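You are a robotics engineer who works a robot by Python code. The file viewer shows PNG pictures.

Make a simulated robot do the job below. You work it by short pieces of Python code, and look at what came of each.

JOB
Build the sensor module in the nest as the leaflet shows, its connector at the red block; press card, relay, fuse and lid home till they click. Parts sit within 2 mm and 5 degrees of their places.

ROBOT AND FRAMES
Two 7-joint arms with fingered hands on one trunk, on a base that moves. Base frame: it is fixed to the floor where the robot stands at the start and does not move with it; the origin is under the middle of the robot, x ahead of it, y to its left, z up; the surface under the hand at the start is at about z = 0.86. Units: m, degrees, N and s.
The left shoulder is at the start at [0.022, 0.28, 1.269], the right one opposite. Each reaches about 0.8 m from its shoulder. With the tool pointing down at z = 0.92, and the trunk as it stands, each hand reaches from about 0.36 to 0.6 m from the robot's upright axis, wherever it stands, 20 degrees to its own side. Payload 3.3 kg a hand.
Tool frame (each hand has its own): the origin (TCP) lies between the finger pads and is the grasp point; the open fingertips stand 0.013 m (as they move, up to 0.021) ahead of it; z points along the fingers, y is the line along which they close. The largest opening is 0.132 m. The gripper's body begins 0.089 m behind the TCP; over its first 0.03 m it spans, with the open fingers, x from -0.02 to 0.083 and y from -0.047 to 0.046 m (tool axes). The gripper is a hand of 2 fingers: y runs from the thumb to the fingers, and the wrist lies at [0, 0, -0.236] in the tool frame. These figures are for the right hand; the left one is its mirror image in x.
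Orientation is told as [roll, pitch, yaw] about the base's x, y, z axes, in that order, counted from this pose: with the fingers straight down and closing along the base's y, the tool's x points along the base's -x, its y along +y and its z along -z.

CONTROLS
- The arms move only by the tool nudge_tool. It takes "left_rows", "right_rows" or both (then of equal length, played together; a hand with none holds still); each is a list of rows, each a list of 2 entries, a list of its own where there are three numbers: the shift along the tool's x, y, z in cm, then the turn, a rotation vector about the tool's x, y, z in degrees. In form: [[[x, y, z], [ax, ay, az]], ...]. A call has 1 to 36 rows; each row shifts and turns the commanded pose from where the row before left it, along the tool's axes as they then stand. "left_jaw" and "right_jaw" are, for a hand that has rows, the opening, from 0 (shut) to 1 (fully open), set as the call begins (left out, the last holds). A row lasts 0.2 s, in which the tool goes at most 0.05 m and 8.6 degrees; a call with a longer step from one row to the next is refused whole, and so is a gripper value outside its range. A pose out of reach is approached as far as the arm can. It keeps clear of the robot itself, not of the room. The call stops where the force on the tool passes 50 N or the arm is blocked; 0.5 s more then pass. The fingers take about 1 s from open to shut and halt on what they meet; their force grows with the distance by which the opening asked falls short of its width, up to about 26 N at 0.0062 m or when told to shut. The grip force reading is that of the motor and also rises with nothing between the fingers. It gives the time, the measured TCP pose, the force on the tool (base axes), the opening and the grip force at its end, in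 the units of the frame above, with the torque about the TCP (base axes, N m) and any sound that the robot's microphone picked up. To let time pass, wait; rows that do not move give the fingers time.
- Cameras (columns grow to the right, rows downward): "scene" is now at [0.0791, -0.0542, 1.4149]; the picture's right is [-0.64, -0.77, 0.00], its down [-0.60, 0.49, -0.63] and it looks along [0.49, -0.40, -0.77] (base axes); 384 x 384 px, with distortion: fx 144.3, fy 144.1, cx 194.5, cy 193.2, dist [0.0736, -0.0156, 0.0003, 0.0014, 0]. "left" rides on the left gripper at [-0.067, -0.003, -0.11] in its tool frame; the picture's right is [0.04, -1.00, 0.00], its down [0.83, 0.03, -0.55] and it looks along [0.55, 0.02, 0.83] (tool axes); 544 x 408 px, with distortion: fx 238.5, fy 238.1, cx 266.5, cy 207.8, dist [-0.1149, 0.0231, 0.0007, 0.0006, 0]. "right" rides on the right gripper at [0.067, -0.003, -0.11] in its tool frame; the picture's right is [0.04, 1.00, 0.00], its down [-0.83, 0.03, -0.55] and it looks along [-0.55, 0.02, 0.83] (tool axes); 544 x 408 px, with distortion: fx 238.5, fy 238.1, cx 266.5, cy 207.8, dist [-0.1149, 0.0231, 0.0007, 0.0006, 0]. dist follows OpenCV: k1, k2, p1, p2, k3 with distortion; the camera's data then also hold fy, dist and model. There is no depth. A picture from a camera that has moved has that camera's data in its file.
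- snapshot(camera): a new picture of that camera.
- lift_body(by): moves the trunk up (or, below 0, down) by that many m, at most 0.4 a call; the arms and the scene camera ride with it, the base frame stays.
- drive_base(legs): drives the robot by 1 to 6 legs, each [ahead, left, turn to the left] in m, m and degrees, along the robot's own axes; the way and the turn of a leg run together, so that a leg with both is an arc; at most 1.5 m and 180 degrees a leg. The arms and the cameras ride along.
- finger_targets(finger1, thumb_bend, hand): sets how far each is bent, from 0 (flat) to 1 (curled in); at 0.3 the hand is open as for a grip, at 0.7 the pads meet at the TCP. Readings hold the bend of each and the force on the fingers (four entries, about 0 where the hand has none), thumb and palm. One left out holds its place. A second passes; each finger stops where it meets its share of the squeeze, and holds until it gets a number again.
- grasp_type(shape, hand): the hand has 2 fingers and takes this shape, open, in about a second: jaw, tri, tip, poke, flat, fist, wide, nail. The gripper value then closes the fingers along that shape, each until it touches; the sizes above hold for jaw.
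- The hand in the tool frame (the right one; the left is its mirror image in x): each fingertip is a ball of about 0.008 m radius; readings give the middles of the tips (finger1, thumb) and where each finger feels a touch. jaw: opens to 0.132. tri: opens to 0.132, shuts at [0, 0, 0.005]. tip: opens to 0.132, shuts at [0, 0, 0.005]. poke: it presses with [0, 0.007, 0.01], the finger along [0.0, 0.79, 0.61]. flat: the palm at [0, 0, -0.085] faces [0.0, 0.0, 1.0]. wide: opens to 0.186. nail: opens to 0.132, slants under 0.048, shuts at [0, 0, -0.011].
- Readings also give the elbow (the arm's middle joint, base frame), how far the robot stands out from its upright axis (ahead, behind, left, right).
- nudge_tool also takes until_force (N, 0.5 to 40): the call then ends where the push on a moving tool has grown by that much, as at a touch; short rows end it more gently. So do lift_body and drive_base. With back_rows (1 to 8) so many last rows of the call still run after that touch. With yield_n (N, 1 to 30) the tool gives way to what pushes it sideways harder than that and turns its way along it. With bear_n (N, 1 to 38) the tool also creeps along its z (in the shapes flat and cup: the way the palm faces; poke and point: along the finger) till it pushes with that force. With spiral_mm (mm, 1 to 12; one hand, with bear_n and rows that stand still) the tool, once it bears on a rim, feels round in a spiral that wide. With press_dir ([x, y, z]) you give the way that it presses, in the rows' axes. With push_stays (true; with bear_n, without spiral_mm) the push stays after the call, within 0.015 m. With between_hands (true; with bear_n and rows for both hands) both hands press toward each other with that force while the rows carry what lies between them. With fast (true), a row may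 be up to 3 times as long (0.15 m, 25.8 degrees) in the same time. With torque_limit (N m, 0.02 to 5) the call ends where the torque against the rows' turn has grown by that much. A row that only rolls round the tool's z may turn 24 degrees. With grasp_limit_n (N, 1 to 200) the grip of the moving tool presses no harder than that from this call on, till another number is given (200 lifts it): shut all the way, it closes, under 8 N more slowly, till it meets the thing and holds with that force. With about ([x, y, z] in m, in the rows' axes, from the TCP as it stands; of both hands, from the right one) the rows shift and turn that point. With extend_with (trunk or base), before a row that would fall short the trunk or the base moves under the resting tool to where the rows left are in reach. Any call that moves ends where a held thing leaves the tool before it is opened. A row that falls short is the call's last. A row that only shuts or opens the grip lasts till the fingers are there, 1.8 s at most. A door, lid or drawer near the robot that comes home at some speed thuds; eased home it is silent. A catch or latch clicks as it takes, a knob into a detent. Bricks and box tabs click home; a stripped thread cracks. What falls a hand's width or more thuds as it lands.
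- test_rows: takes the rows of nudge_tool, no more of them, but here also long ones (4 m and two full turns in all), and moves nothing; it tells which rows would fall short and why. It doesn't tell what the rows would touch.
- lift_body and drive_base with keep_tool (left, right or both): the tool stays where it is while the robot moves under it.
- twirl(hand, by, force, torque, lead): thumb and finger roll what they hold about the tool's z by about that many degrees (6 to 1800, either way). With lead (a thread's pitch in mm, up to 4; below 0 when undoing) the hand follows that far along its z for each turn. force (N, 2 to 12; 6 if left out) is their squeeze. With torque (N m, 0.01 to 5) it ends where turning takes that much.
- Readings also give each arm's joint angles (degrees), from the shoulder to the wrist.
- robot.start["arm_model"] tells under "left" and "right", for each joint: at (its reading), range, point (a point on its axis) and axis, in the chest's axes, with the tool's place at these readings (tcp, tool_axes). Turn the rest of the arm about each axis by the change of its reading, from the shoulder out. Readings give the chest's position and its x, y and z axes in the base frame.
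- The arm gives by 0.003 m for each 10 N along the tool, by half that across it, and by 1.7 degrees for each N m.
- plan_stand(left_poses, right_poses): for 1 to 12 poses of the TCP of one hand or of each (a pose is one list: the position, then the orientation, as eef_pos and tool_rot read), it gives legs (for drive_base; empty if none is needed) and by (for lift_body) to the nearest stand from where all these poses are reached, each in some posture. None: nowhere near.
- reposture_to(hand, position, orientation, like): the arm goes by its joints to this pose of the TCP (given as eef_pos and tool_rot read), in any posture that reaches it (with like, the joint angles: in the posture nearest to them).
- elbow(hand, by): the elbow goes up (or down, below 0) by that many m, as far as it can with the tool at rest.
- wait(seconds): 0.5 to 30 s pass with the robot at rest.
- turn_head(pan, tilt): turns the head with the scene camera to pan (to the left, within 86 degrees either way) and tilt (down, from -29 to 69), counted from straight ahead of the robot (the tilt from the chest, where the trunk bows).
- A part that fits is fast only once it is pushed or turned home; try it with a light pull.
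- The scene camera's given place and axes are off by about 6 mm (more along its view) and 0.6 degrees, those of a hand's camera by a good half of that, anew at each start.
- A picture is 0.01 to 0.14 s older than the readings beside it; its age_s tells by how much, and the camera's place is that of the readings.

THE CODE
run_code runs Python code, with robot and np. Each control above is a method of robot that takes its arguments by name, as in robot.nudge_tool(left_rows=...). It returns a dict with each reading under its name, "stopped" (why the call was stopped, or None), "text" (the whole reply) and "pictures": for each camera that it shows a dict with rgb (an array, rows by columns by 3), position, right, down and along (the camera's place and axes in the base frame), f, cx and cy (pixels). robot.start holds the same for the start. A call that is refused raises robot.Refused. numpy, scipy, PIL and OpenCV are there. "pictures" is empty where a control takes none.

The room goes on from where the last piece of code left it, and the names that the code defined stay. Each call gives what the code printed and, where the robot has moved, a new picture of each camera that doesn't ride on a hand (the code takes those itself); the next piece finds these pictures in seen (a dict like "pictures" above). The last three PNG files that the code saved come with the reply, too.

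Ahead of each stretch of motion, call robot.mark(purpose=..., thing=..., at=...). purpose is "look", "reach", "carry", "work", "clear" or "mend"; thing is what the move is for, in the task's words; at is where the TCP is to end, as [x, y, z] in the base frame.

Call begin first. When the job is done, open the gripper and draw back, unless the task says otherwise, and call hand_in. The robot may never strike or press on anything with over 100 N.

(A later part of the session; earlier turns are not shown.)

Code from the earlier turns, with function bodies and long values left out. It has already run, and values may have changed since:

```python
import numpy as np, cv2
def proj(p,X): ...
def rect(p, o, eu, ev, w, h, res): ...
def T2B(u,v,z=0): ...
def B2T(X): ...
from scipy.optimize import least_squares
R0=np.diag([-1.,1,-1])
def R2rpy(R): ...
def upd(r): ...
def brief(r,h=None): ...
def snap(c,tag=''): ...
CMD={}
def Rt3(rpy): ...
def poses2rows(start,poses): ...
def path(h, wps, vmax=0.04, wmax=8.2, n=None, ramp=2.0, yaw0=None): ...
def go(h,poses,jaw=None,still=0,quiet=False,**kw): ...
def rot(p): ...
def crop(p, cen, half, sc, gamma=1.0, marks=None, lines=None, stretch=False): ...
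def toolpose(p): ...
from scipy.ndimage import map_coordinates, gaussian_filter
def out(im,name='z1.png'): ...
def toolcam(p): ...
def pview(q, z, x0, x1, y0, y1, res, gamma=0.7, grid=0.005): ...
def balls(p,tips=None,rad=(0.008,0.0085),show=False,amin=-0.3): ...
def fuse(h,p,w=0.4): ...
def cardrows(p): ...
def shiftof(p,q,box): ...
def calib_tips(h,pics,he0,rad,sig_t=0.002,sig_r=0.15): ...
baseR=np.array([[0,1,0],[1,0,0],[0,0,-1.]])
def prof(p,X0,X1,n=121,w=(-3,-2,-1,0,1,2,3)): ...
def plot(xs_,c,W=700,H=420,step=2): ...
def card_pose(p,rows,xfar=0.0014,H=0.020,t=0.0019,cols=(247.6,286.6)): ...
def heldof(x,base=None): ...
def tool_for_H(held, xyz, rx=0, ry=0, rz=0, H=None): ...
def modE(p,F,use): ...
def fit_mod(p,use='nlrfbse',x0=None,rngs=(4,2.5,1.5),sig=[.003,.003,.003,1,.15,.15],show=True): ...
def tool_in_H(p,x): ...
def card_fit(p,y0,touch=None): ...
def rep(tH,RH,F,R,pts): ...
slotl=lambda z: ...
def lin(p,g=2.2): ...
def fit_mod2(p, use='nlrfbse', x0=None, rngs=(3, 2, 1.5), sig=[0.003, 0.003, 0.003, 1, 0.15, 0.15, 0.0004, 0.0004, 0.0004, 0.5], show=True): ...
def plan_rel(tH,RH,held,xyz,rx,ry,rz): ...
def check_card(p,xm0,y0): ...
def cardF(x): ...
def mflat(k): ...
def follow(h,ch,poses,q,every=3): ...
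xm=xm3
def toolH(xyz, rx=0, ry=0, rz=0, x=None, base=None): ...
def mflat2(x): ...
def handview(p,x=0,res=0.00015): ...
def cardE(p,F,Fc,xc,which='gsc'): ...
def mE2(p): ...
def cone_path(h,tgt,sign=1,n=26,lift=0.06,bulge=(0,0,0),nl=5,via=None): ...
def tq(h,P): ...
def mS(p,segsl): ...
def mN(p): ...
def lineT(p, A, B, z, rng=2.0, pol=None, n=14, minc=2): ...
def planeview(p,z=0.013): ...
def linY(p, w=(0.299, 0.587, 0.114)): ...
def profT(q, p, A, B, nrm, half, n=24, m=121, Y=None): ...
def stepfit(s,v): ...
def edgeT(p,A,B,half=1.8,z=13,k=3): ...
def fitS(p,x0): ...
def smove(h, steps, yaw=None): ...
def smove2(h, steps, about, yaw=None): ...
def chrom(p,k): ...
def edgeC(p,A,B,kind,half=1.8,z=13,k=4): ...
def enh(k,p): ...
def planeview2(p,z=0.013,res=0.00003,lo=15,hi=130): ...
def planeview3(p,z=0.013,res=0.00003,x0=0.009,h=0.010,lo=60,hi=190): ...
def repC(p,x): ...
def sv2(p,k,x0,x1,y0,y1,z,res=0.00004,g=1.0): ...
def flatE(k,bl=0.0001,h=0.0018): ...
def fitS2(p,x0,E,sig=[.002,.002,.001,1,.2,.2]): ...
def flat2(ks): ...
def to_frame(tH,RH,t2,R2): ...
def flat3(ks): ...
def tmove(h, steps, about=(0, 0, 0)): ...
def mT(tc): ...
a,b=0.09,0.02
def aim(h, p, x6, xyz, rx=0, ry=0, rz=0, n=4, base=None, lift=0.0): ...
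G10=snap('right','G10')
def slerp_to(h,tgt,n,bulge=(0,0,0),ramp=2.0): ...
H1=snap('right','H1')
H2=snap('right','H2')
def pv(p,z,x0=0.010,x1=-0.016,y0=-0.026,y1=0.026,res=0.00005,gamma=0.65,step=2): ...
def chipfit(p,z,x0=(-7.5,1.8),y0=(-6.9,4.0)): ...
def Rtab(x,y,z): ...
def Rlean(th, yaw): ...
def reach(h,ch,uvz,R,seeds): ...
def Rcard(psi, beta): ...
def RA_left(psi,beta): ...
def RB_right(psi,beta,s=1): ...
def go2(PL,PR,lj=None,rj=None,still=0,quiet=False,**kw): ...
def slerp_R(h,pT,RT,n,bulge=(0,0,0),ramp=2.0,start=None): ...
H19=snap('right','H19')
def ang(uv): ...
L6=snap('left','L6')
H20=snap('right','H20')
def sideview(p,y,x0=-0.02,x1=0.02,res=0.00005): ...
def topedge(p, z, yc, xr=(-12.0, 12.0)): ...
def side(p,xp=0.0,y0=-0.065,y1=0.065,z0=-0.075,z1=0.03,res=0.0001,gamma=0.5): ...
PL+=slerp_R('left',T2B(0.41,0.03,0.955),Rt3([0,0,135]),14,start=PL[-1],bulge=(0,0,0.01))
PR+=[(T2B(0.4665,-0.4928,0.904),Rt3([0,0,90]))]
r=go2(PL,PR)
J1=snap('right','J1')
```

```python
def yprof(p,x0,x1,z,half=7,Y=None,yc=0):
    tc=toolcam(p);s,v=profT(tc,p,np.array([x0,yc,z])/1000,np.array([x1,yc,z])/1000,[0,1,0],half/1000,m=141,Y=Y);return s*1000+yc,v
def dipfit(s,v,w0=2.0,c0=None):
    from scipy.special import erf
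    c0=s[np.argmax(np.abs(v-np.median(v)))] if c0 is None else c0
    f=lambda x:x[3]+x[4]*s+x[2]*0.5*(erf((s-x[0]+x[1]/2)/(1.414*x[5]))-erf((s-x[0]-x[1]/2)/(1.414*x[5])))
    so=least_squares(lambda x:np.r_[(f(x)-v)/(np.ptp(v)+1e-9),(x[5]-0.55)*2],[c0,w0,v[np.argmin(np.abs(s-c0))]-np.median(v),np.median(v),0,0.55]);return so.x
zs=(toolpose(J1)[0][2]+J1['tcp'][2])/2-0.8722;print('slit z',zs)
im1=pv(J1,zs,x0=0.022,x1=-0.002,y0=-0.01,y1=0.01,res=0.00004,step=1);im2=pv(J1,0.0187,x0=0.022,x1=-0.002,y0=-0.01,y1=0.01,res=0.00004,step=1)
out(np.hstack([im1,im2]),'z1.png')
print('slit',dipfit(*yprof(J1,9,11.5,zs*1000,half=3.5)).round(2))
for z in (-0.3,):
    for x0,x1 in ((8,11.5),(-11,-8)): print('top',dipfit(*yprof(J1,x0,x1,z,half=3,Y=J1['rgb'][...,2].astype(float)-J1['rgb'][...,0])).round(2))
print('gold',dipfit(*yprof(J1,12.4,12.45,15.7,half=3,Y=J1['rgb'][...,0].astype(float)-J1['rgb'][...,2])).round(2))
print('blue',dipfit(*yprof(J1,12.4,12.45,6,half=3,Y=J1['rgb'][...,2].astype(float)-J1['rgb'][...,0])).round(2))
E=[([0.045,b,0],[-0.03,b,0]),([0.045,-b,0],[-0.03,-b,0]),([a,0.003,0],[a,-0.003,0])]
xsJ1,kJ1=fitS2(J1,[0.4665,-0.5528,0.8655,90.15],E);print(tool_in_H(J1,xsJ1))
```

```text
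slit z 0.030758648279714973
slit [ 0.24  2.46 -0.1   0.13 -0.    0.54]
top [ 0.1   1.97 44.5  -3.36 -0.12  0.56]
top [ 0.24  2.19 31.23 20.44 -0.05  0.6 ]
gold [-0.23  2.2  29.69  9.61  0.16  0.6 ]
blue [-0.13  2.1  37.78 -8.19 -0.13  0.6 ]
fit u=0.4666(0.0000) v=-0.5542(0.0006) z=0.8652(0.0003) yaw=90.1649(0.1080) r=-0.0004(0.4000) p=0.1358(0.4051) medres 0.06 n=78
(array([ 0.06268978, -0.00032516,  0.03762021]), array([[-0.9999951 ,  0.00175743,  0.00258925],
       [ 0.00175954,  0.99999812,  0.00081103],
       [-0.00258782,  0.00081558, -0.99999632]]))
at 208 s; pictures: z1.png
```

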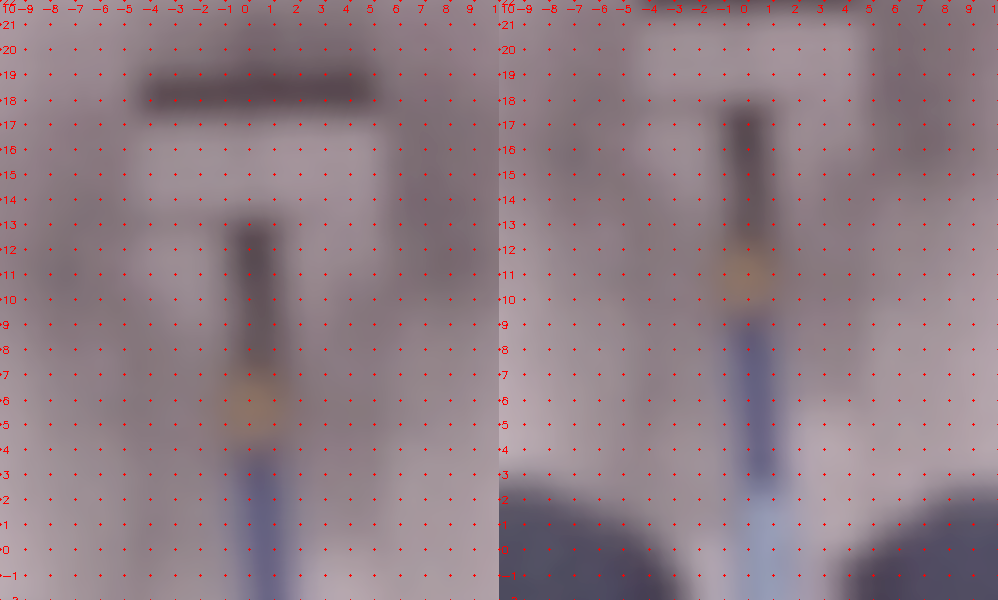

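```python
r=go('right',tmove('right',[[0.2,0.4,5],[0.3,0.5,9.5]]),still=1)
J2=snap('right','J2')
zs=(toolpose(J2)[0][2]+J2['tcp'][2])/2-0.8722;print('slit z',zs)
im1=pv(J2,zs,x0=0.022,x1=-0.002,y0=-0.01,y1=0.01,res=0.00004,step=1)
out(im1,'z1.png')
s,v=yprof(J2,17.8,18.8,zs*1000,half=8);print('end face',dipfit(s,v,w0=10,c0=0).round(2))
s,v=yprof(J2,14,16.5,zs*1000,half=8);print('end block',dipfit(s,v,w0=10,c0=0).round(2))
s,v=yprof(J1,17.8,18.8,30.76,half=8);print('J1 end face',dipfit(s,v,w0=10,c0=0).round(2))
print('gold',dipfit(*yprof(J2,12.2,12.25,15.7,half=3,Y=J2['rgb'][...,0].astype(float)-J2['rgb'][...,2])).round(2))
print('blue',dipfit(*yprof(J2,12.2,12.25,6,half=3,Y=J2['rgb'][...,2].astype(float)-J2['rgb'][...,0])).round(2))
```

```text
t=208.7 stop=None
 right T[ 0.4673 -0.4927  0.8921] rpy[ 0.1  0.1 90.1] F[0.4 0.3 0.6] M[-0.   -0.02 -0.01] w=0.0014 g=7.9 q=[ 113.   47. -128.   96.  -67.   12.  -37.]
  right_touch: [[0.0, 0.0029, 0.0049], [0.0, -0.0031, 0.0053]]
  right joints allow a turn about the tool's z of: [210.0, -140.0]
  cmd [ 0.466  -0.4931  0.8945  0.      0.     90.    ]
slit z 0.02072968676861653
end face [-0.08  9.13 -0.12  0.18 -0.01  0.63]
end block [ 2.32  5.47  0.12  0.1  -0.    0.67]
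J1 end face [ 0.16  9.83 -0.08  0.1  -0.    0.57]
gold [-0.15  2.27 32.36  7.39 -0.55  0.6 ]
blue [ 0.03  2.19 40.88 -3.71  0.24  0.61]
at 209 s; pictures: scene, z1.png
```

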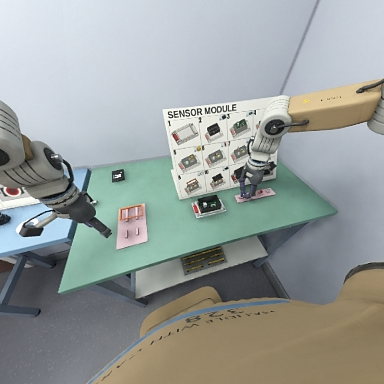

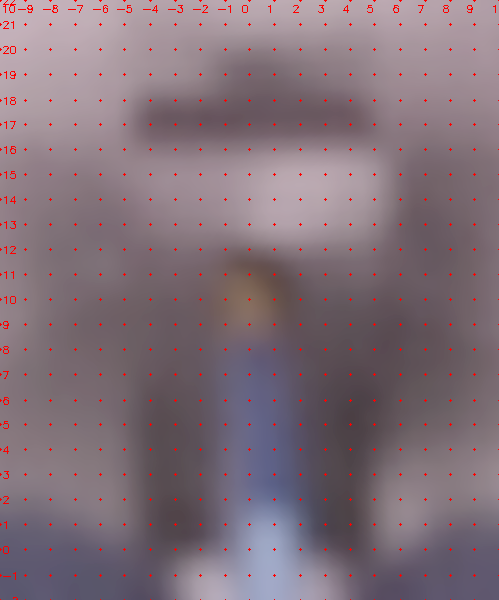

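```python
s,v=yprof(J2,16.9,17.7,zs*1000,half=8);e2=dipfit(s,v,w0=10,c0=0);print('end face',e2.round(2))
dy=e2[0]+0.08-(-0.22);print('dy',dy)
r=go('right',tmove('right',[[-0.8,dy,0.3],[-0.8,dy,1.5],[-0.8,dy,3],[-0.8,dy,4.5],[-0.8,dy,6.0]]),until_force=2.5)
J3=snap('right','J3')
zs=(toolpose(J3)[0][2]+J3['tcp'][2])/2-0.8722;print('slit z',zs)
out(np.hstack([pv(J3,zs,x0=0.022,x1=-0.016,y0=-0.01,y1=0.01,res=0.00005,step=2),pv(J2,zs,x0=0.022,x1=-0.016,y0=-0.01,y1=0.01,res=0.00005,step=2)]),'z1.png')
```

```text
end face [-0.08  9.68 -0.11  0.15 -0.01  0.56]
dy 0.22343991521643328
t=210.1 stop=None
 right T[ 0.4673 -0.4939  0.8872] rpy[-0.   0.1 90.1] F[-0.3  0.   0.2] M[-0.04  0.01 -0.01] w=0.0014 g=7.8 q=[ 112.   47. -128.   96.  -67.   12.  -37.]
  right_touch: [[-0.0008, 0.0026, 0.0054], [-0.0004, -0.0027, 0.0051]]
  right joints allow a turn about the tool's z of: [210.0, -140.0]
  cmd [ 0.4658 -0.4923  0.8885  0.      0.     90.    ]
slit z 0.015713367621819407
at 210 s; pictures: scene, z1.png
```

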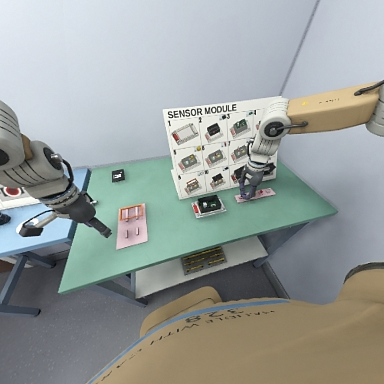

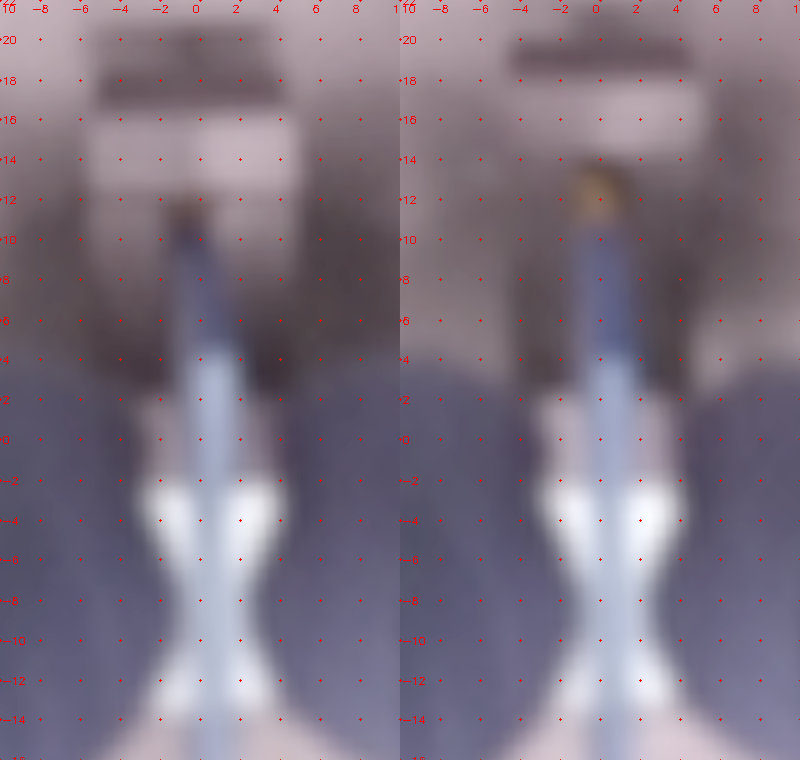

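```python
r=go('right',tmove('right',[[0,-0.5,1.2],[0,-0.5,2.6]]),until_force=4)
r=go('right',[],jaw=0.10,still=1,quiet=True);print(r['right_fingertips'])
r=go('right',tmove('right',[[0,0,-6],[0,0,-18],[0,0,-30]]))
J4=snap('right','J4')
zs=(toolpose(J4)[0][2]+J4['tcp'][2])/2-0.8722;print('slit z',zs)
out(crop(J4,(272,200),(50,45),9,gamma=0.7)[0],'z1.png')
```

```text
t=210.8 stop=None
 right T[ 0.4657 -0.4926  0.8856] rpy[-0.   0.1 90.1] F[ 0.8 -1.   3.2] M[-0.   -0.02 -0.03] w=0.0014 g=7.8 q=[ 112.   47. -128.   96.  -66.   12.  -37.]
  right_touch: [[0.0003, 0.0034, 0.0048], [0.0005, -0.0032, 0.0051]]
  right joints allow a turn about the tool's z of: [210.0, -140.0]
  cmd [ 0.4663 -0.4923  0.8859  0.      0.     90.    ]
[[0.0003, 0.0136, 0.0046], [0.0007, -0.0153, 0.0046]]
t=212.8 stop=None
 right T[ 0.4656 -0.4922  0.9147] rpy[-0.1  0.1 90.1] F[-0.4 -0.   0.9] M[0.01 0.01 0.02] w=0.0120 g=0.1 q=[ 116.   47. -126.   98.  -70.   14.  -37.]
  right joints allow a turn about the tool's z of: [210.0, -140.0]
  cmd [ 0.4663 -0.4923  0.9159  0.      0.     90.    ]
slit z 0.042936249113575076
at 213 s; pictures: scene, z1.png
```

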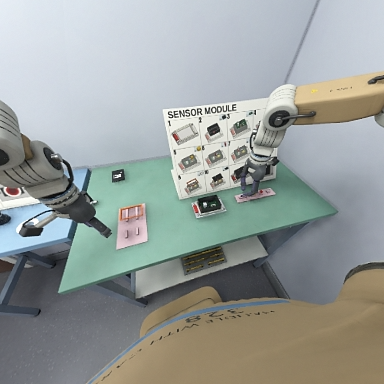

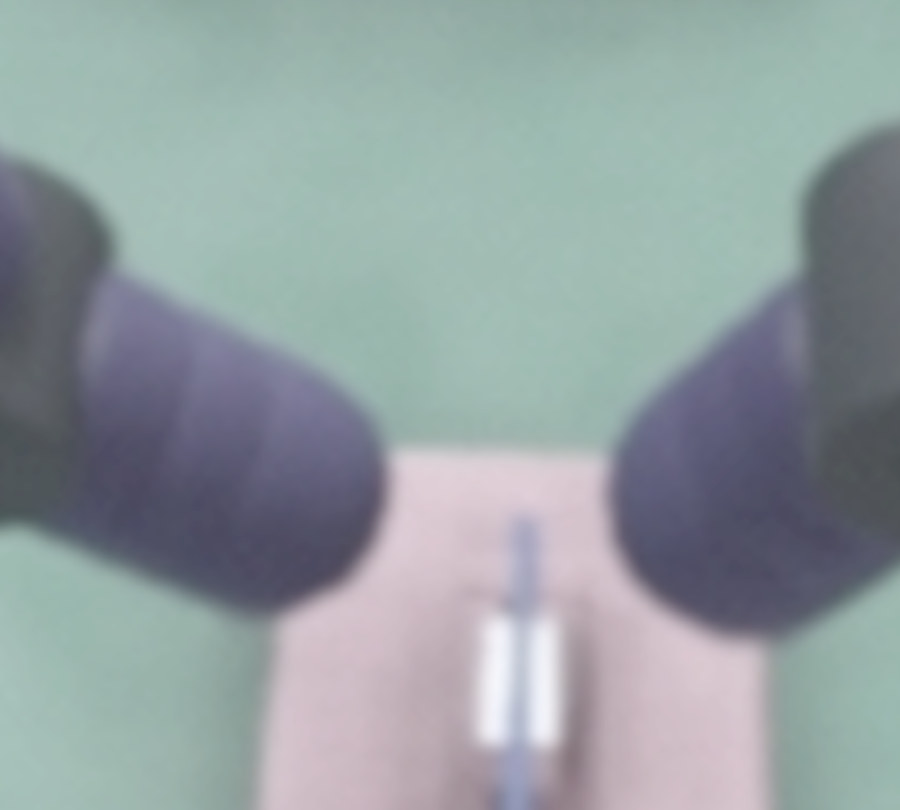

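```python
fuse('right',J4,w=0.4)
zt=toolpose(J4)[0][2]-0.8845
for x0,x1 in ((8,11),(-11,-8)): print('top',dipfit(*yprof(J4,x0,x1,zt*1000,half=3.5,yc=-1.5,Y=J4['rgb'][...,2].astype(float)-J4['rgb'][...,0])).round(2))
s,v=yprof(J4,17.0,17.8,zs*1000,half=8);print('end face',dipfit(s,v,w0=10,c0=-0.5).round(2))
P=path('right',[[0.4668,-0.4925,0.921,0]],n=7,wmax=20)
robot.mark(purpose='reach',thing='card',at=T2B(0.4668,-0.4925,0.879).tolist())
r=go('right',P,quiet=True)
r=upd(robot.grasp_type(shape='nail',hand='right'))
P=[tuple(CMD['right'])]*3+path('right',[[0.4668,-0.4925,0.902,0]],n=4)
r=go('right',P,jaw=0.195);print(r['right_fingertips'])
if r['right_fingertips'][0][2]<-0.008: r=go('right',path('right',[[0.4668,-0.4925,0.886,0]],n=3),still=1)
J5=snap('right','J5');o=balls(J5)
out(crop(J5,(272,185),(80,55),7,gamma=0.7)[0],'z1.png')
zt=(toolpose(J5)[0][2]+J5['tcp'][2])/2-0.8845;print(zt)
out(pv(J5,zt,x0=0.014,x1=-0.010),'z2.png')
```

```text
act [0.4657, -0.4922, 0.9154, -0.013, 0.0634, 90.0345] diff [-0.5, 0.1, -0.5, -0.0, 0.1, 0.0]
top [-1.75  2.6  51.12 -8.97 -0.17  0.63]
top [ -1.7    2.58  39.52 -10.98  -0.16   0.63]
end face [-1.22 10.84 -0.12  0.22 -0.01  0.54]
t=219.3 stop=None
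 right T[ 0.4696 -0.4927  0.9007] rpy[ 0.3  0.3 -0.1] F[-0.5  0.3 -0.3] M[ 0.03  0.01 -0.01] w=0.0259 g=0.0 q=[ 111.   48. -120.   95.  -74.   11.   51.]
  right joints allow a turn about the tool's z of: [120.0, -230.0]
  cmd [ 0.4668 -0.4925  0.902   0.      0.      0.    ]
[[0.0004, 0.0204, -0.0106], [-0.0003, -0.0222, -0.0105]]
t=220.2 stop=None
 right T[ 0.4673 -0.4921  0.8851] rpy[ 0.3  0.2 -0.1] F[-0.7 -0.8  1. ] M[ 0.01 -0.02 -0.01] w=0.0259 g=0.1 q=[ 108.   48. -120.   95.  -72.   10.   51.]
  right joints allow a turn about the tool's z of: [120.0, -230.0]
  cmd [ 0.4668 -0.4925  0.886   0.      0.      0.    ]
J5 balls y,z,r [[21.5, -10.1, 8.3], [-22.3, -10.1, 8.7]] read [[20.4, -10.6], [-22.2, -10.5]]
0.0007739183859427623
at 220 s; pictures: scene, z1.png, z2.png
```

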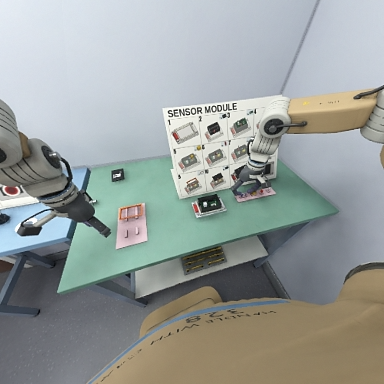

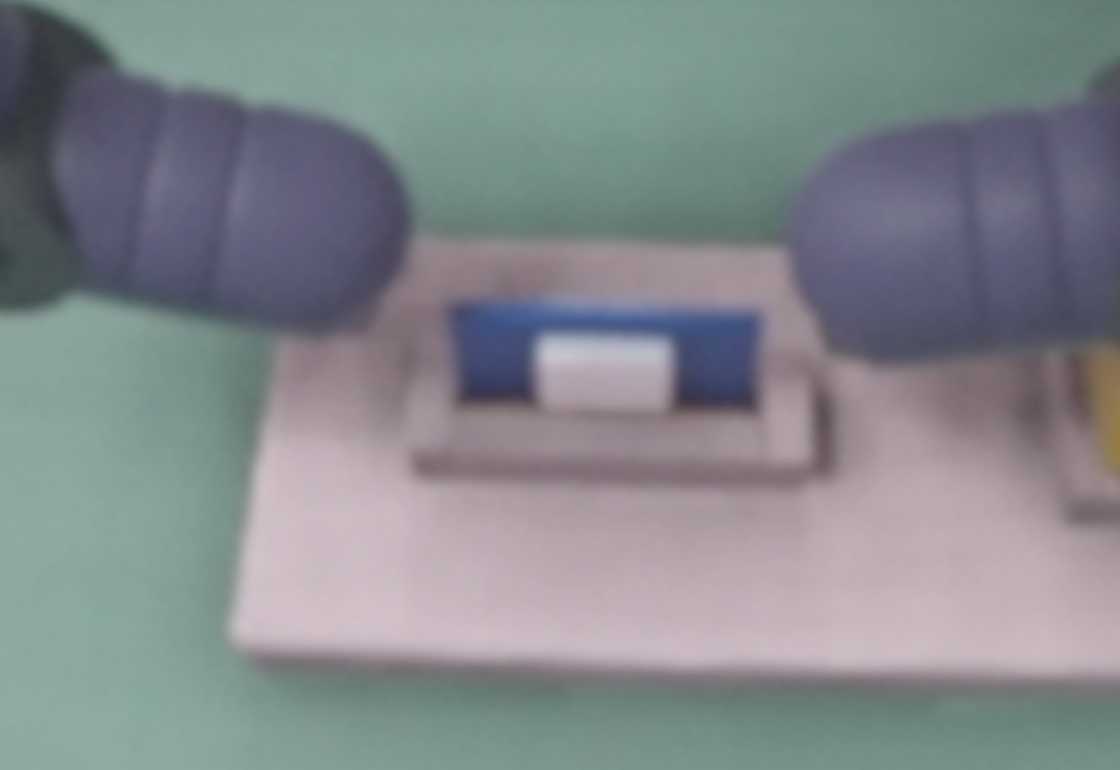

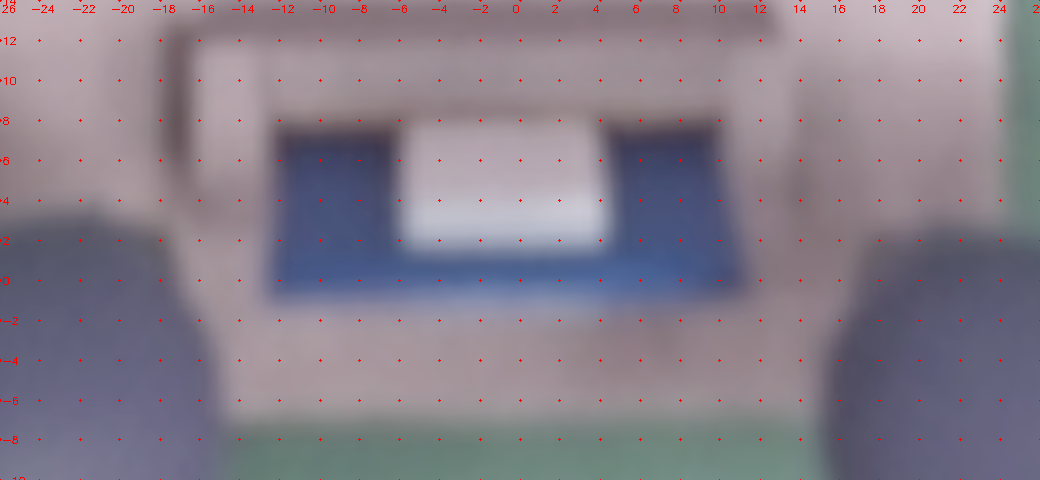

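```python
r=go('right',tmove('right',[[-0.2,-0.1,3.2],[-0.2,-0.1,5.8]]),jaw=0.165,still=2);print(r['right_fingertips'],r['right_finger forces'])
J6=snap('right','J6');o=balls(J6)
zt=(toolpose(J6)[0][2]+J6['tcp'][2])/2-0.8845;print(zt)
out(pv(J6,-0.0052,x0=0.014,x1=-0.010),'z2.png')
```

```text
t=221.5 stop=None
 right T[ 0.4682 -0.4925  0.8812] rpy[0.3 0.2 0. ] F[-0.3  0.6  0.6] M[ 0.05 -0.03  0.01] w=0.0221 g=0.0 q=[ 108.   48. -120.   95.  -71.    9.   50.]
  left_mean force: [0.34, -0.19, 0.1]
  right_mean force: [0.09, -0.37, 0.22]
  right joints allow a turn about the tool's z of: [120.0, -230.0]
  cmd [ 0.467  -0.4926  0.8802  0.      0.      0.    ]
[[0.0004, 0.0188, -0.0113], [0.0002, -0.0194, -0.0111]] [0.0, 0.0, 0.0, 0.1, 0.1, 0.1]
J6 balls y,z,r [[19.9, -9.8, 8.2], [-20.1, -9.9, 8.5]] read [[18.8, -11.3], [-19.4, -11.1]]
-0.002948085885660423
at 221 s; pictures: scene, z2.png
```

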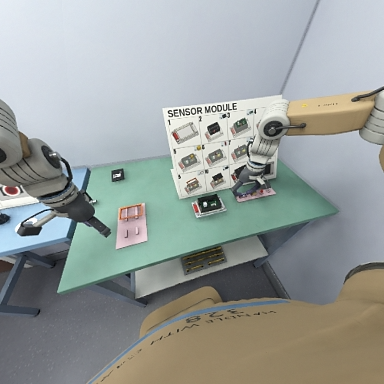

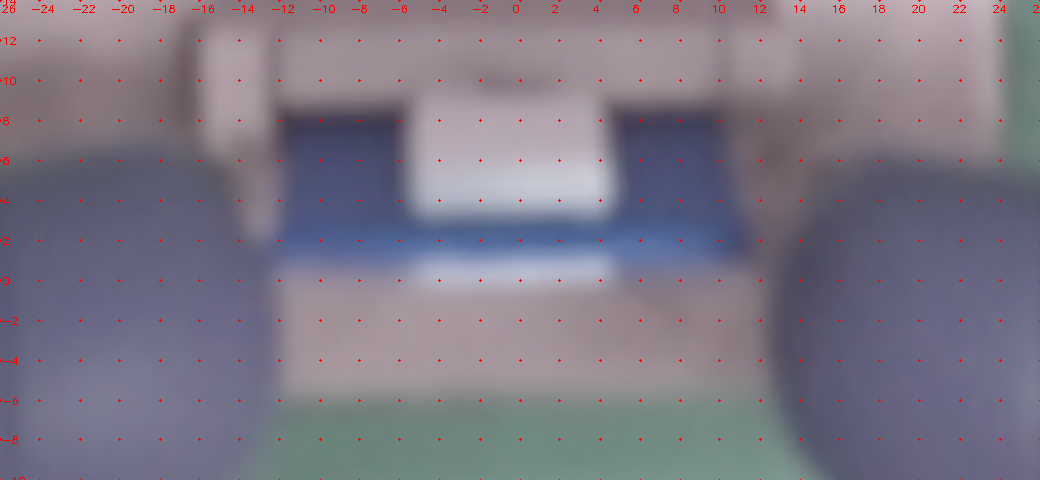

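```python
r=go('right',tmove('right',[[0.5,-0.2,1.3]]),jaw=0.0,still=4,grasp_limit_n=1.6);print(r['right_fingertips'],r['right_finger forces'])
J7=snap('right','J7');o=balls(J7)
out(pv(J7,-0.0058,x0=0.014,x1=-0.010),'z2.png')
```

```text
t=222.6 stop=None
 right T[ 0.4671 -0.4926  0.8794] rpy[0.3 0.2 0. ] F[0.5 0.4 2.4] M[-0.03  0.    0.02] w=0.0200 g=1.1 q=[ 107.   48. -120.   95.  -71.    9.   50.]
  left_mean force: [-0.06, 0.04, 0.55]
  right_mean force: [1.03, -0.12, 2.37]
  right_touch: [[0.0013, 0.0121, -0.008], [0.0023, -0.0115, -0.009]]
  right joints allow a turn about the tool's z of: [120.0, -230.0]
  cmd [ 0.4665 -0.4928  0.8789  0.      0.      0.    ]
[[-0.0003, 0.0178, -0.0109], [-0.0008, -0.0181, -0.012]] [1.8, 0.1, 0.1, 0.1, 2.5, 0.0]
J7 balls y,z,r [[17.8, -10.6, 7.9], [-19.0, -9.9, 8.9]] read [[17.8, -10.9], [-18.1, -12.0]]
at 223 s; pictures: scene, z2.png
```

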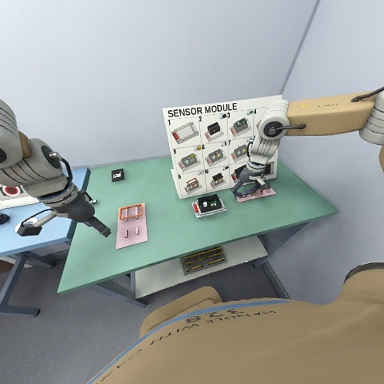

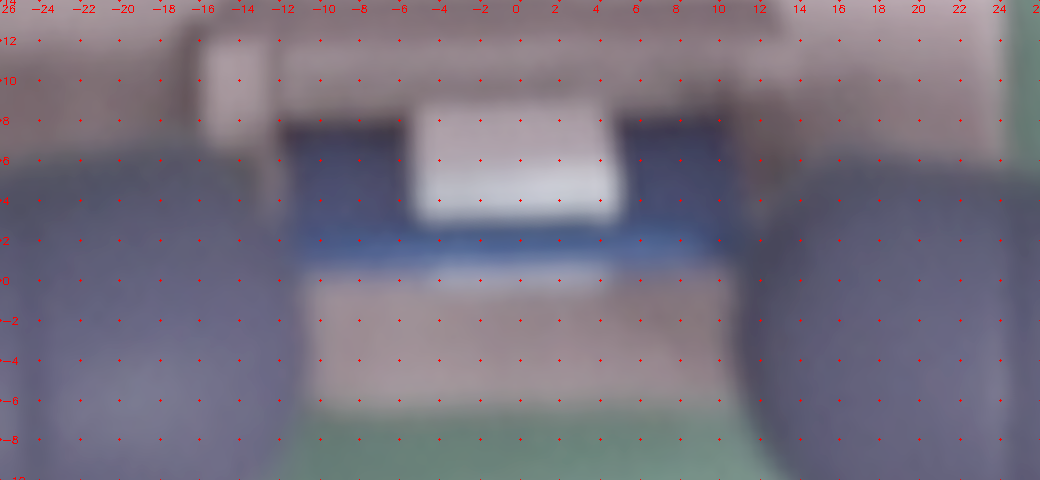

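```python
r=go('right',tmove('right',[[0,0,-0.5],[2.5,0,-2.2]]),jaw=0.19,still=1,quiet=True,grasp_limit_n=9);print(r['right_fingertips'])
J8=snap('right','J8')
r=go('right',[],jaw=0.0,still=6,grasp_limit_n=1.6);print(r['right_fingertips'],r['right_finger forces'])
J9=snap('right','J9');o=balls(J9)
out(np.vstack([pv(J8,-0.0060,x0=0.014,x1=-0.008),pv(J9,-0.0060,x0=0.014,x1=-0.008)]),'z2.png')
```

```text
[[0.0001, 0.0195, -0.0112], [0.0002, -0.0213, -0.012]]
t=225.4 stop=None
 right T[ 0.4651 -0.4925  0.8809] rpy[ 0.3  0.2 -0.1] F[0.9 0.1 0.9] M[-0.03  0.   -0.02] w=0.0195 g=1.6 q=[ 108.   49. -120.   95.  -72.    9.   51.]
  left_mean force: [-0.11, 0.08, 0.23]
  right_mean force: [0.13, -0.18, 0.67]
  right_touch: [[0.0006, 0.0115, -0.0064], [-0.0002, -0.0134, -0.005]]
  right joints allow a turn about the tool's z of: [120.0, -230.0]
  cmd [ 0.464  -0.4928  0.8811  0.      0.      0.    ]
[[0.0004, 0.0171, -0.0109], [-0.0002, -0.018, -0.0124]] [1.0, 0.0, 0.0, 0.0, 0.8, 0.0]
J9 balls y,z,r [[17.1, -10.2, 8.0], [-18.8, -10.3, 9.0]] read [[17.1, -10.9], [-18.0, -12.4]]
at 225 s; pictures: scene, z2.png
```

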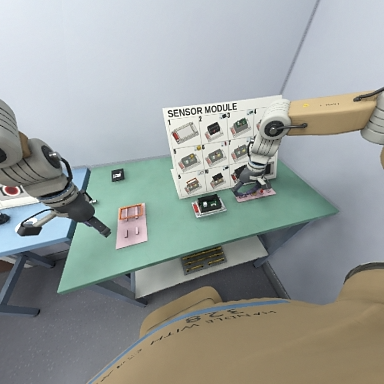

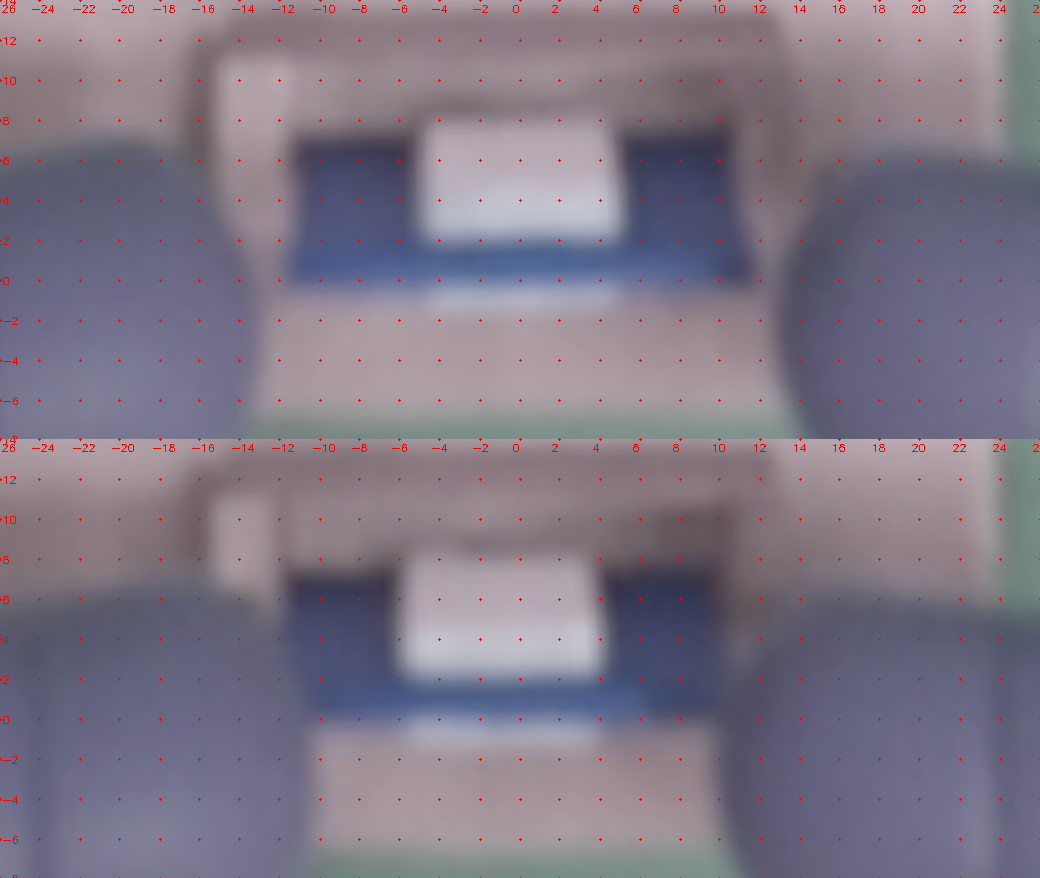

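```python
def cardtop(p,z=-6.0):
    tc=toolcam(p);o=[]
    for A,B,nr in [([1.9,-4],[1.9,2],[1,0,0]),([4,-5.9],[6.5,-5.9],[0,1,0]),([4,4.2],[6.5,4.2],[0,1,0])]:
        A=np.r_[A,z]/1000;B=np.r_[B,z]/1000;s,v=profT(tc,p,A,B,nr,0.0015);d,w,c=stepfit(s,v);o.append((((A+B)/2+np.array(nr)*d)@np.array(nr))*1000)
    return np.round(o,2)
print(cardtop(J9))
r=go('right',tmove('right',[[0,0,-1.2],[0,0,-2.5],[0,0,-4.0]]),still=3);print(r['right_fingertips'],r['right_finger forces'])
J10=snap('right','J10');print(cardtop(J10))
r=upd(robot.wait(seconds=2.0));brief(r,'right');print(r['right_fingertips'],r['right_finger forces'])
J11=snap('right','J11');print(cardtop(J11))
out(np.vstack([pv(J10,-0.0060,x0=0.014,x1=-0.008),pv(J11,-0.0060,x0=0.014,x1=-0.008)]),'z2.png')
```

```text
[ 2.47 -5.63  3.7 ]
t=226.7 stop=None
 right T[ 0.4645 -0.494   0.8848] rpy[ 0.3  0.2 -0.1] F[-0.9 -0.4  0.2] M[-0.02 -0.01  0.02] w=0.0189 g=2.0 q=[ 108.   49. -120.   96.  -72.    9.   51.]
  left_mean force: [0.35, 0.36, -0.1]
  right_mean force: [0.33, 0.29, -0.44]
  right_touch: [[-0.0001, 0.0102, -0.0043], [-0.0012, -0.0129, -0.0043]]
  right joints allow a turn about the tool's z of: [120.0, -230.0]
  cmd [ 0.464  -0.4928  0.8851  0.      0.      0.    ]
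[[0.0004, 0.0171, -0.0109], [-0.0002, -0.018, -0.0124]] [0.9, 0.0, 0.1, 0.1, 0.7, 0.0]
[ 2.61 -5.43  3.78]
t=228.7 stop=None
 right T[ 0.4645 -0.494   0.8847] rpy[0.3 0.2 0. ] F[ 0.2 -0.   0.1] M[ 0.   -0.01  0.02] w=0.0189 g=2.1 q=[ 108.   49. -120.   96.  -72.    9.   51.]
  left_mean force: [0.19, -0.04, -0.17]
  right_mean force: [-0.1, -0.14, 0.05]
  right_touch: [[-0.0018, 0.0108, -0.0043], [-0.0012, -0.0136, -0.0049]]
[[0.0004, 0.0171, -0.0109], [-0.0002, -0.018, -0.0124]] [0.8, 0.0, 0.0, 0.0, 0.6, 0.0]
[ 2.61 -5.44  3.73]
at 229 s; pictures: scene, z2.png
```

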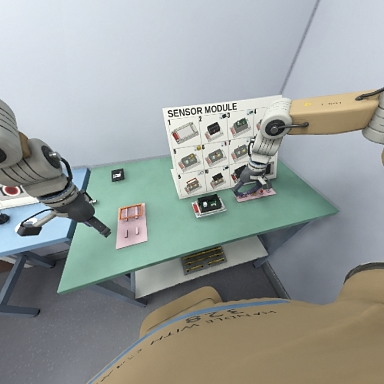

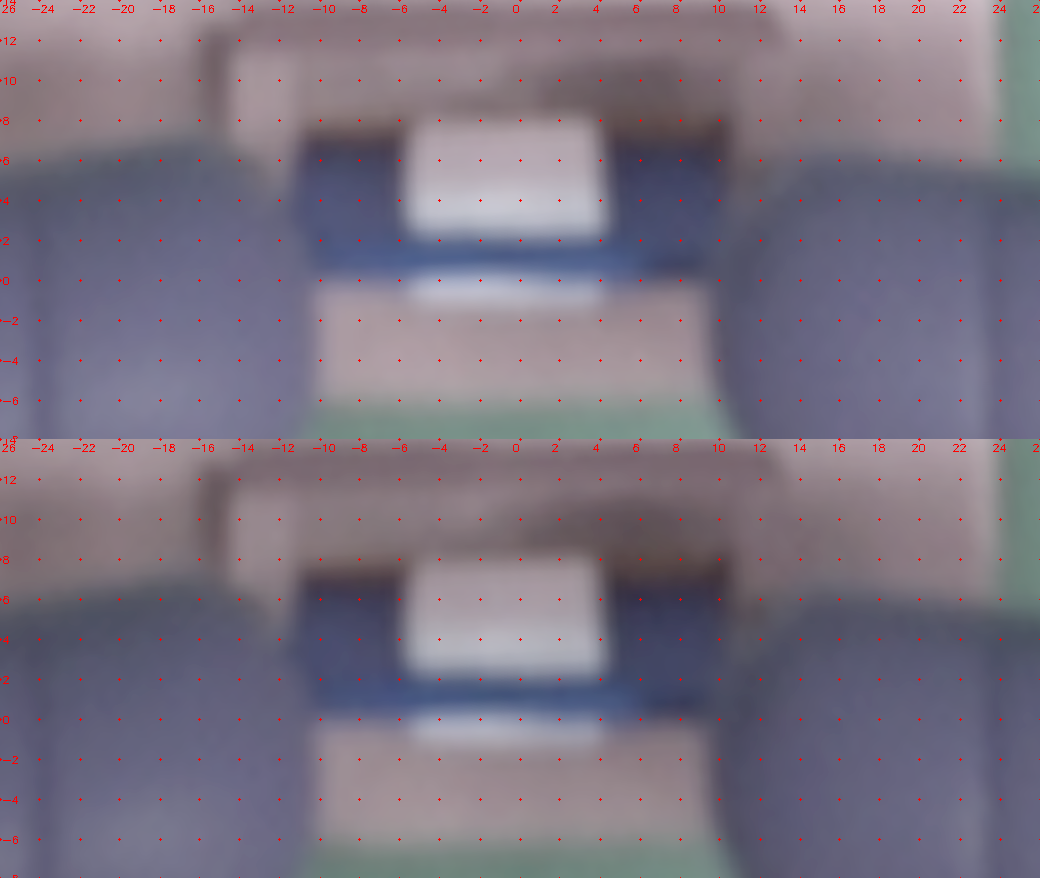

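```python
xH1,kH1,m_=fit_mod2(H1,x0=xm)
print(xm.round(4))
out(pview(kH1,-0.0153,-0.045,0.045,-0.03,0.03,0.00008,gamma=0.5,grid=0.005),'z1.png')
xH2,kH2,m_=fit_mod2(H2,x0=xH1)
out(pview(kH2,-0.0153,-0.034,0.008,-0.022,-0.005,0.00004,gamma=0.45,grid=0.001),'z2.png')
out(pview(kH1,-0.0153,-0.034,0.008,-0.022,-0.005,0.00004,gamma=0.45,grid=0.001),'z3.png')
```

```text
fit u=0.4566(0.0001) v=-0.3331(0.0001) z=0.9019(0.0003) yaw=89.5237(0.1947) roll=-1.1088(0.4237) pitch=0.7197(0.3729) bx=0.0001(0.0002) by=0.0004(0.0001) bz=0.0019(0.0006) byaw=0.5211(0.3285) medres 0.20 n=136
[ 0.4568 -0.3337  0.9032 90.2063 -0.9223 -0.0213  0.      0.0007  0.0011 -0.4169]
fit u=0.4564(0.0001) v=-0.3335(0.0000) z=0.9021(0.0001) yaw=89.8602(0.1605) roll=-0.1695(0.3765) pitch=0.1582(0.1739) bx=0.0005(0.0001) by=-0.0004(0.0001) bz=0.0026(0.0002) byaw=0.2480(0.2591) medres 0.11 n=174
at 229 s; pictures: z1.png, z2.png, z3.png
```

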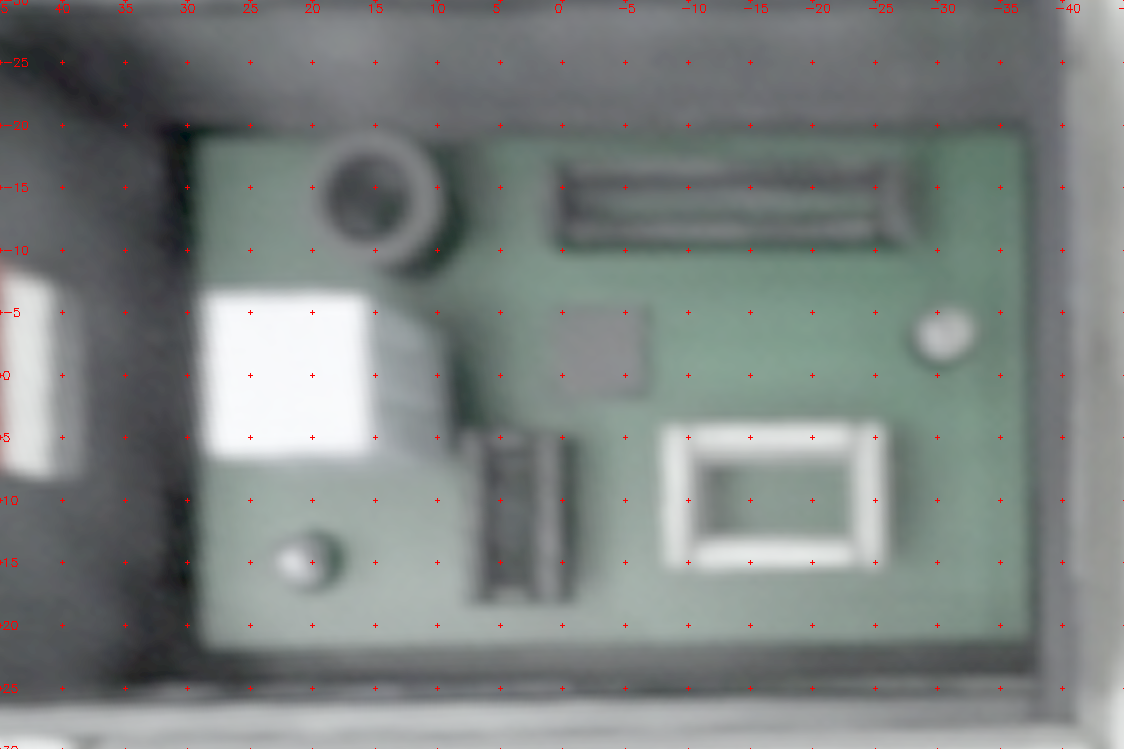

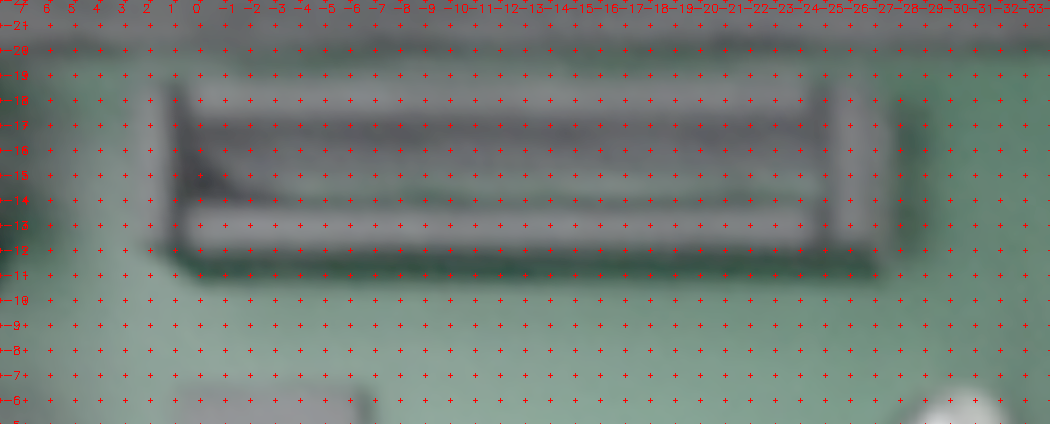

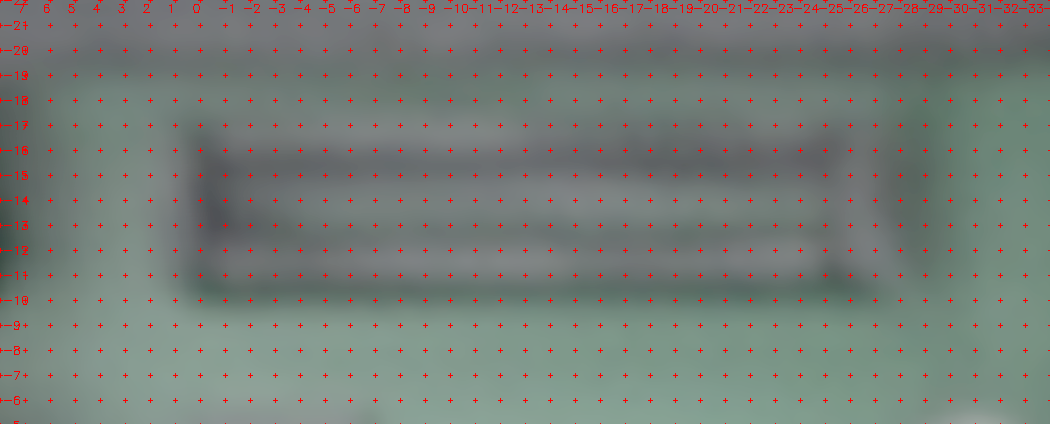

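```python
fuse('right',J11,w=0.4)
P=tmove('right',[[0,0,-3],[0,0,-9]]);sv=CMD['right'];CMD['right']=list(P[-1])
P+=path('right',[[0.466,-0.47,0.922,0],[0.469,-0.40,0.934,0],[0.4705,-0.350,0.927,0],[0.4706,-0.3448,0.912,0]],vmax=0.026);CMD['right']=sv
print(len(P),tq('right',P),[B2T(p_).round(3).tolist() for p_,_ in P])
robot.mark(purpose='carry',thing='card',at=T2B(0.4706,-0.3448,0.899).tolist())
r=go('right',P,still=1);print(r['right_fingertips'],r['right_finger forces'])
J12=snap('right','J12');print(cardtop(J12))
out(crop(J12,(272,195),(70,55),8,gamma=0.55)[0],'z1.png')
```

```text
act [0.4645, -0.4934, 0.8848, 0.1469, 0.0937, -0.0228] diff [0.5, -0.6, -0.3, 0.1, 0.1, -0.0]
11 every row is in reach [[0.464, -0.493, 0.888], [0.464, -0.493, 0.894], [0.465, -0.49, 0.899], [0.465, -0.48, 0.915], [0.467, -0.458, 0.926], [0.468, -0.433, 0.931], [0.469, -0.408, 0.934], [0.47, -0.383, 0.933], [0.47, -0.358, 0.93], [0.471, -0.346, 0.918], [0.471, -0.345, 0.912]]
t=231.9 stop=None
 right T[ 0.4716 -0.3446  0.9125] rpy[0.1 0.1 0. ] F[ 0.3  0.1 -0.7] M[-0.04 -0.02  0.  ] w=0.0179 g=1.6 q=[ 108.   26. -115.   94.  -72.   14.   72.]
  right_touch: [[-0.0007, 0.0104, -0.0033], [-0.0005, -0.0127, -0.0045]]
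  right joints allow a turn about the tool's z of: [100.0, -250.0]
  cmd [ 0.4706 -0.3448  0.912   0.      0.      0.    ]
[[0.0004, 0.0171, -0.0109], [-0.0001, -0.0188, -0.0111]] [1.0, 0.0, 0.0, 0.0, 0.8, 0.0]
[ 2.81 -5.23  3.92]
at 232 s; pictures: scene, z1.png
```

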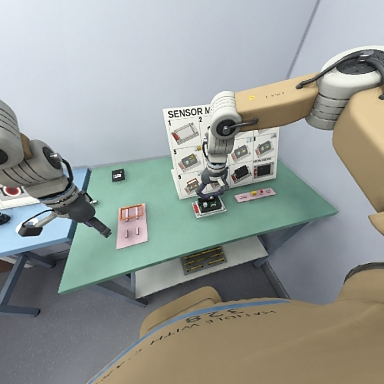

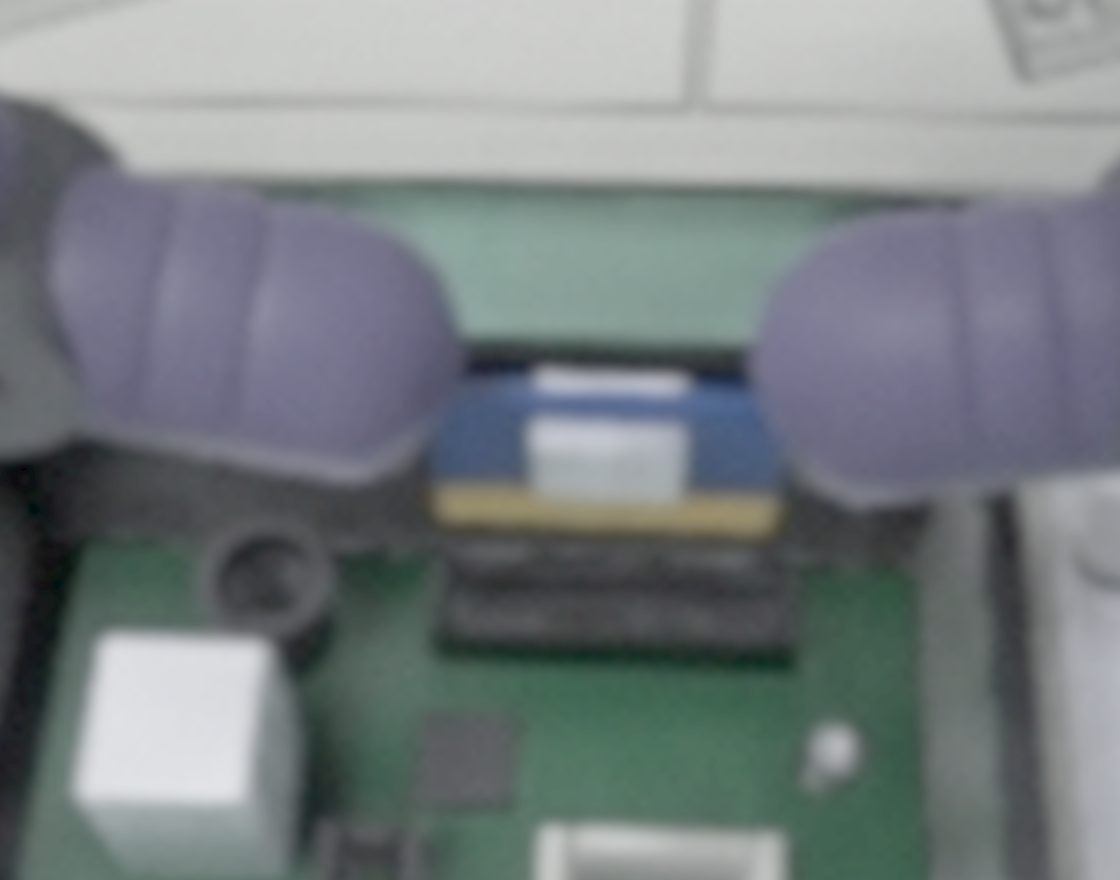

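```python
xJ12,kJ12,m_=fit_mod2(J12,use='nlrbse',x0=xH2)
tH,RH=tool_in_H(J12,xJ12);print(tH*1000,R2rpy(RH@baseR.T@R0).round(2))
zm_=tH[2]+0.0153-0.0008;print('mouth z_tool',zm_, (J12['tcp'][2]+toolpose(J12)[0][2])/2-0.888)
out(np.vstack([pv(J12,0.0142,x0=0.012,x1=-0.012,y0=-0.02,y1=0.02,res=0.00005,gamma=0.5,step=1),pv(J12,0.0243,x0=0.008,x1=-0.010,y0=-0.02,y1=0.02,res=0.00005,gamma=0.4,step=1)]),'z1.png')
tc=toolcam(J12)
def xprof(p,y0,y1,z,xc=0,half=8,Y=None):
    s,v=profT(toolcam(p),p,np.array([xc,y0,z])/1000,np.array([xc,y1,z])/1000,[1,0,0],half/1000,m=int(half*20)+1,Y=Y);return s*1000+xc,v
s,v=xprof(J12,-11,9,24.3);print(np.c_[s,v*100][::4].round(2).tolist())
for y0,y1 in ((-11,-6),(-4,2),(5,9)):
    s,v=profT(tc,J12,np.array([0,y0,14.2])/1000,np.array([0,y1,14.2])/1000,[1,0,0],0.0016);print('bottom edge',np.round(np.array(stepfit(s,v)[:2])*1000,2))
```

```text
fit u=0.4560(0.0001) v=-0.3333(0.0001) z=0.9031(0.0002) yaw=90.2539(0.1425) roll=-0.1725(0.2710) pitch=-0.0152(0.2751) bx=0.0005(0.0001) by=0.0004(0.0002) bz=0.0013(0.0004) byaw=0.0488(0.2637) medres 0.10 n=134
[-11.45344344 -14.52349149   8.79634612] [ 0.27 -0.07 -0.26]
mouth z_tool 0.023296346119656038 0.02424269687314684
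[[-8.0, 10.26], [-7.6, 9.38], [-7.2, 7.85], [-6.8, 5.59], [-6.4, 3.32], [-6.0, 1.73], [-5.6, 0.96], [-5.2, 0.79], [-4.8, 0.9], [-4.4, 1.09], [-4.0, 1.21], [-3.6, 1.1], [-3.2, 0.84], [-2.8, 0.62], [-2.4, 0.48], [-2.0, 0.38], [-1.6, 0.29], [-1.2, 0.24], [-0.8, 0.28], [-0.4, 0.38], [0.0, 0.53], [0.4, 0.66], [0.8, 0.77], [1.2, 0.86], [1.6, 0.93], [2.0, 0.97], [2.4, 0.91], [2.8, 0.72], [3.2, 0.48], [3.6, 0.27], [4.0, 0.14], [4.4, 0.08], [4.8, 0.08], [5.2, 0.17], [5.6, 0.41], [6.0, 0.82], [6.4, 1.24], [6.8, 1.52], [7.2, 1.62], [7.6, 1.64], [8.0, 1.64]]
bottom edge [-1.12  0.44]
bottom edge [-1.13  0.5 ]
bottom edge [-1.23  0.42]
at 232 s; pictures: z1.png
```

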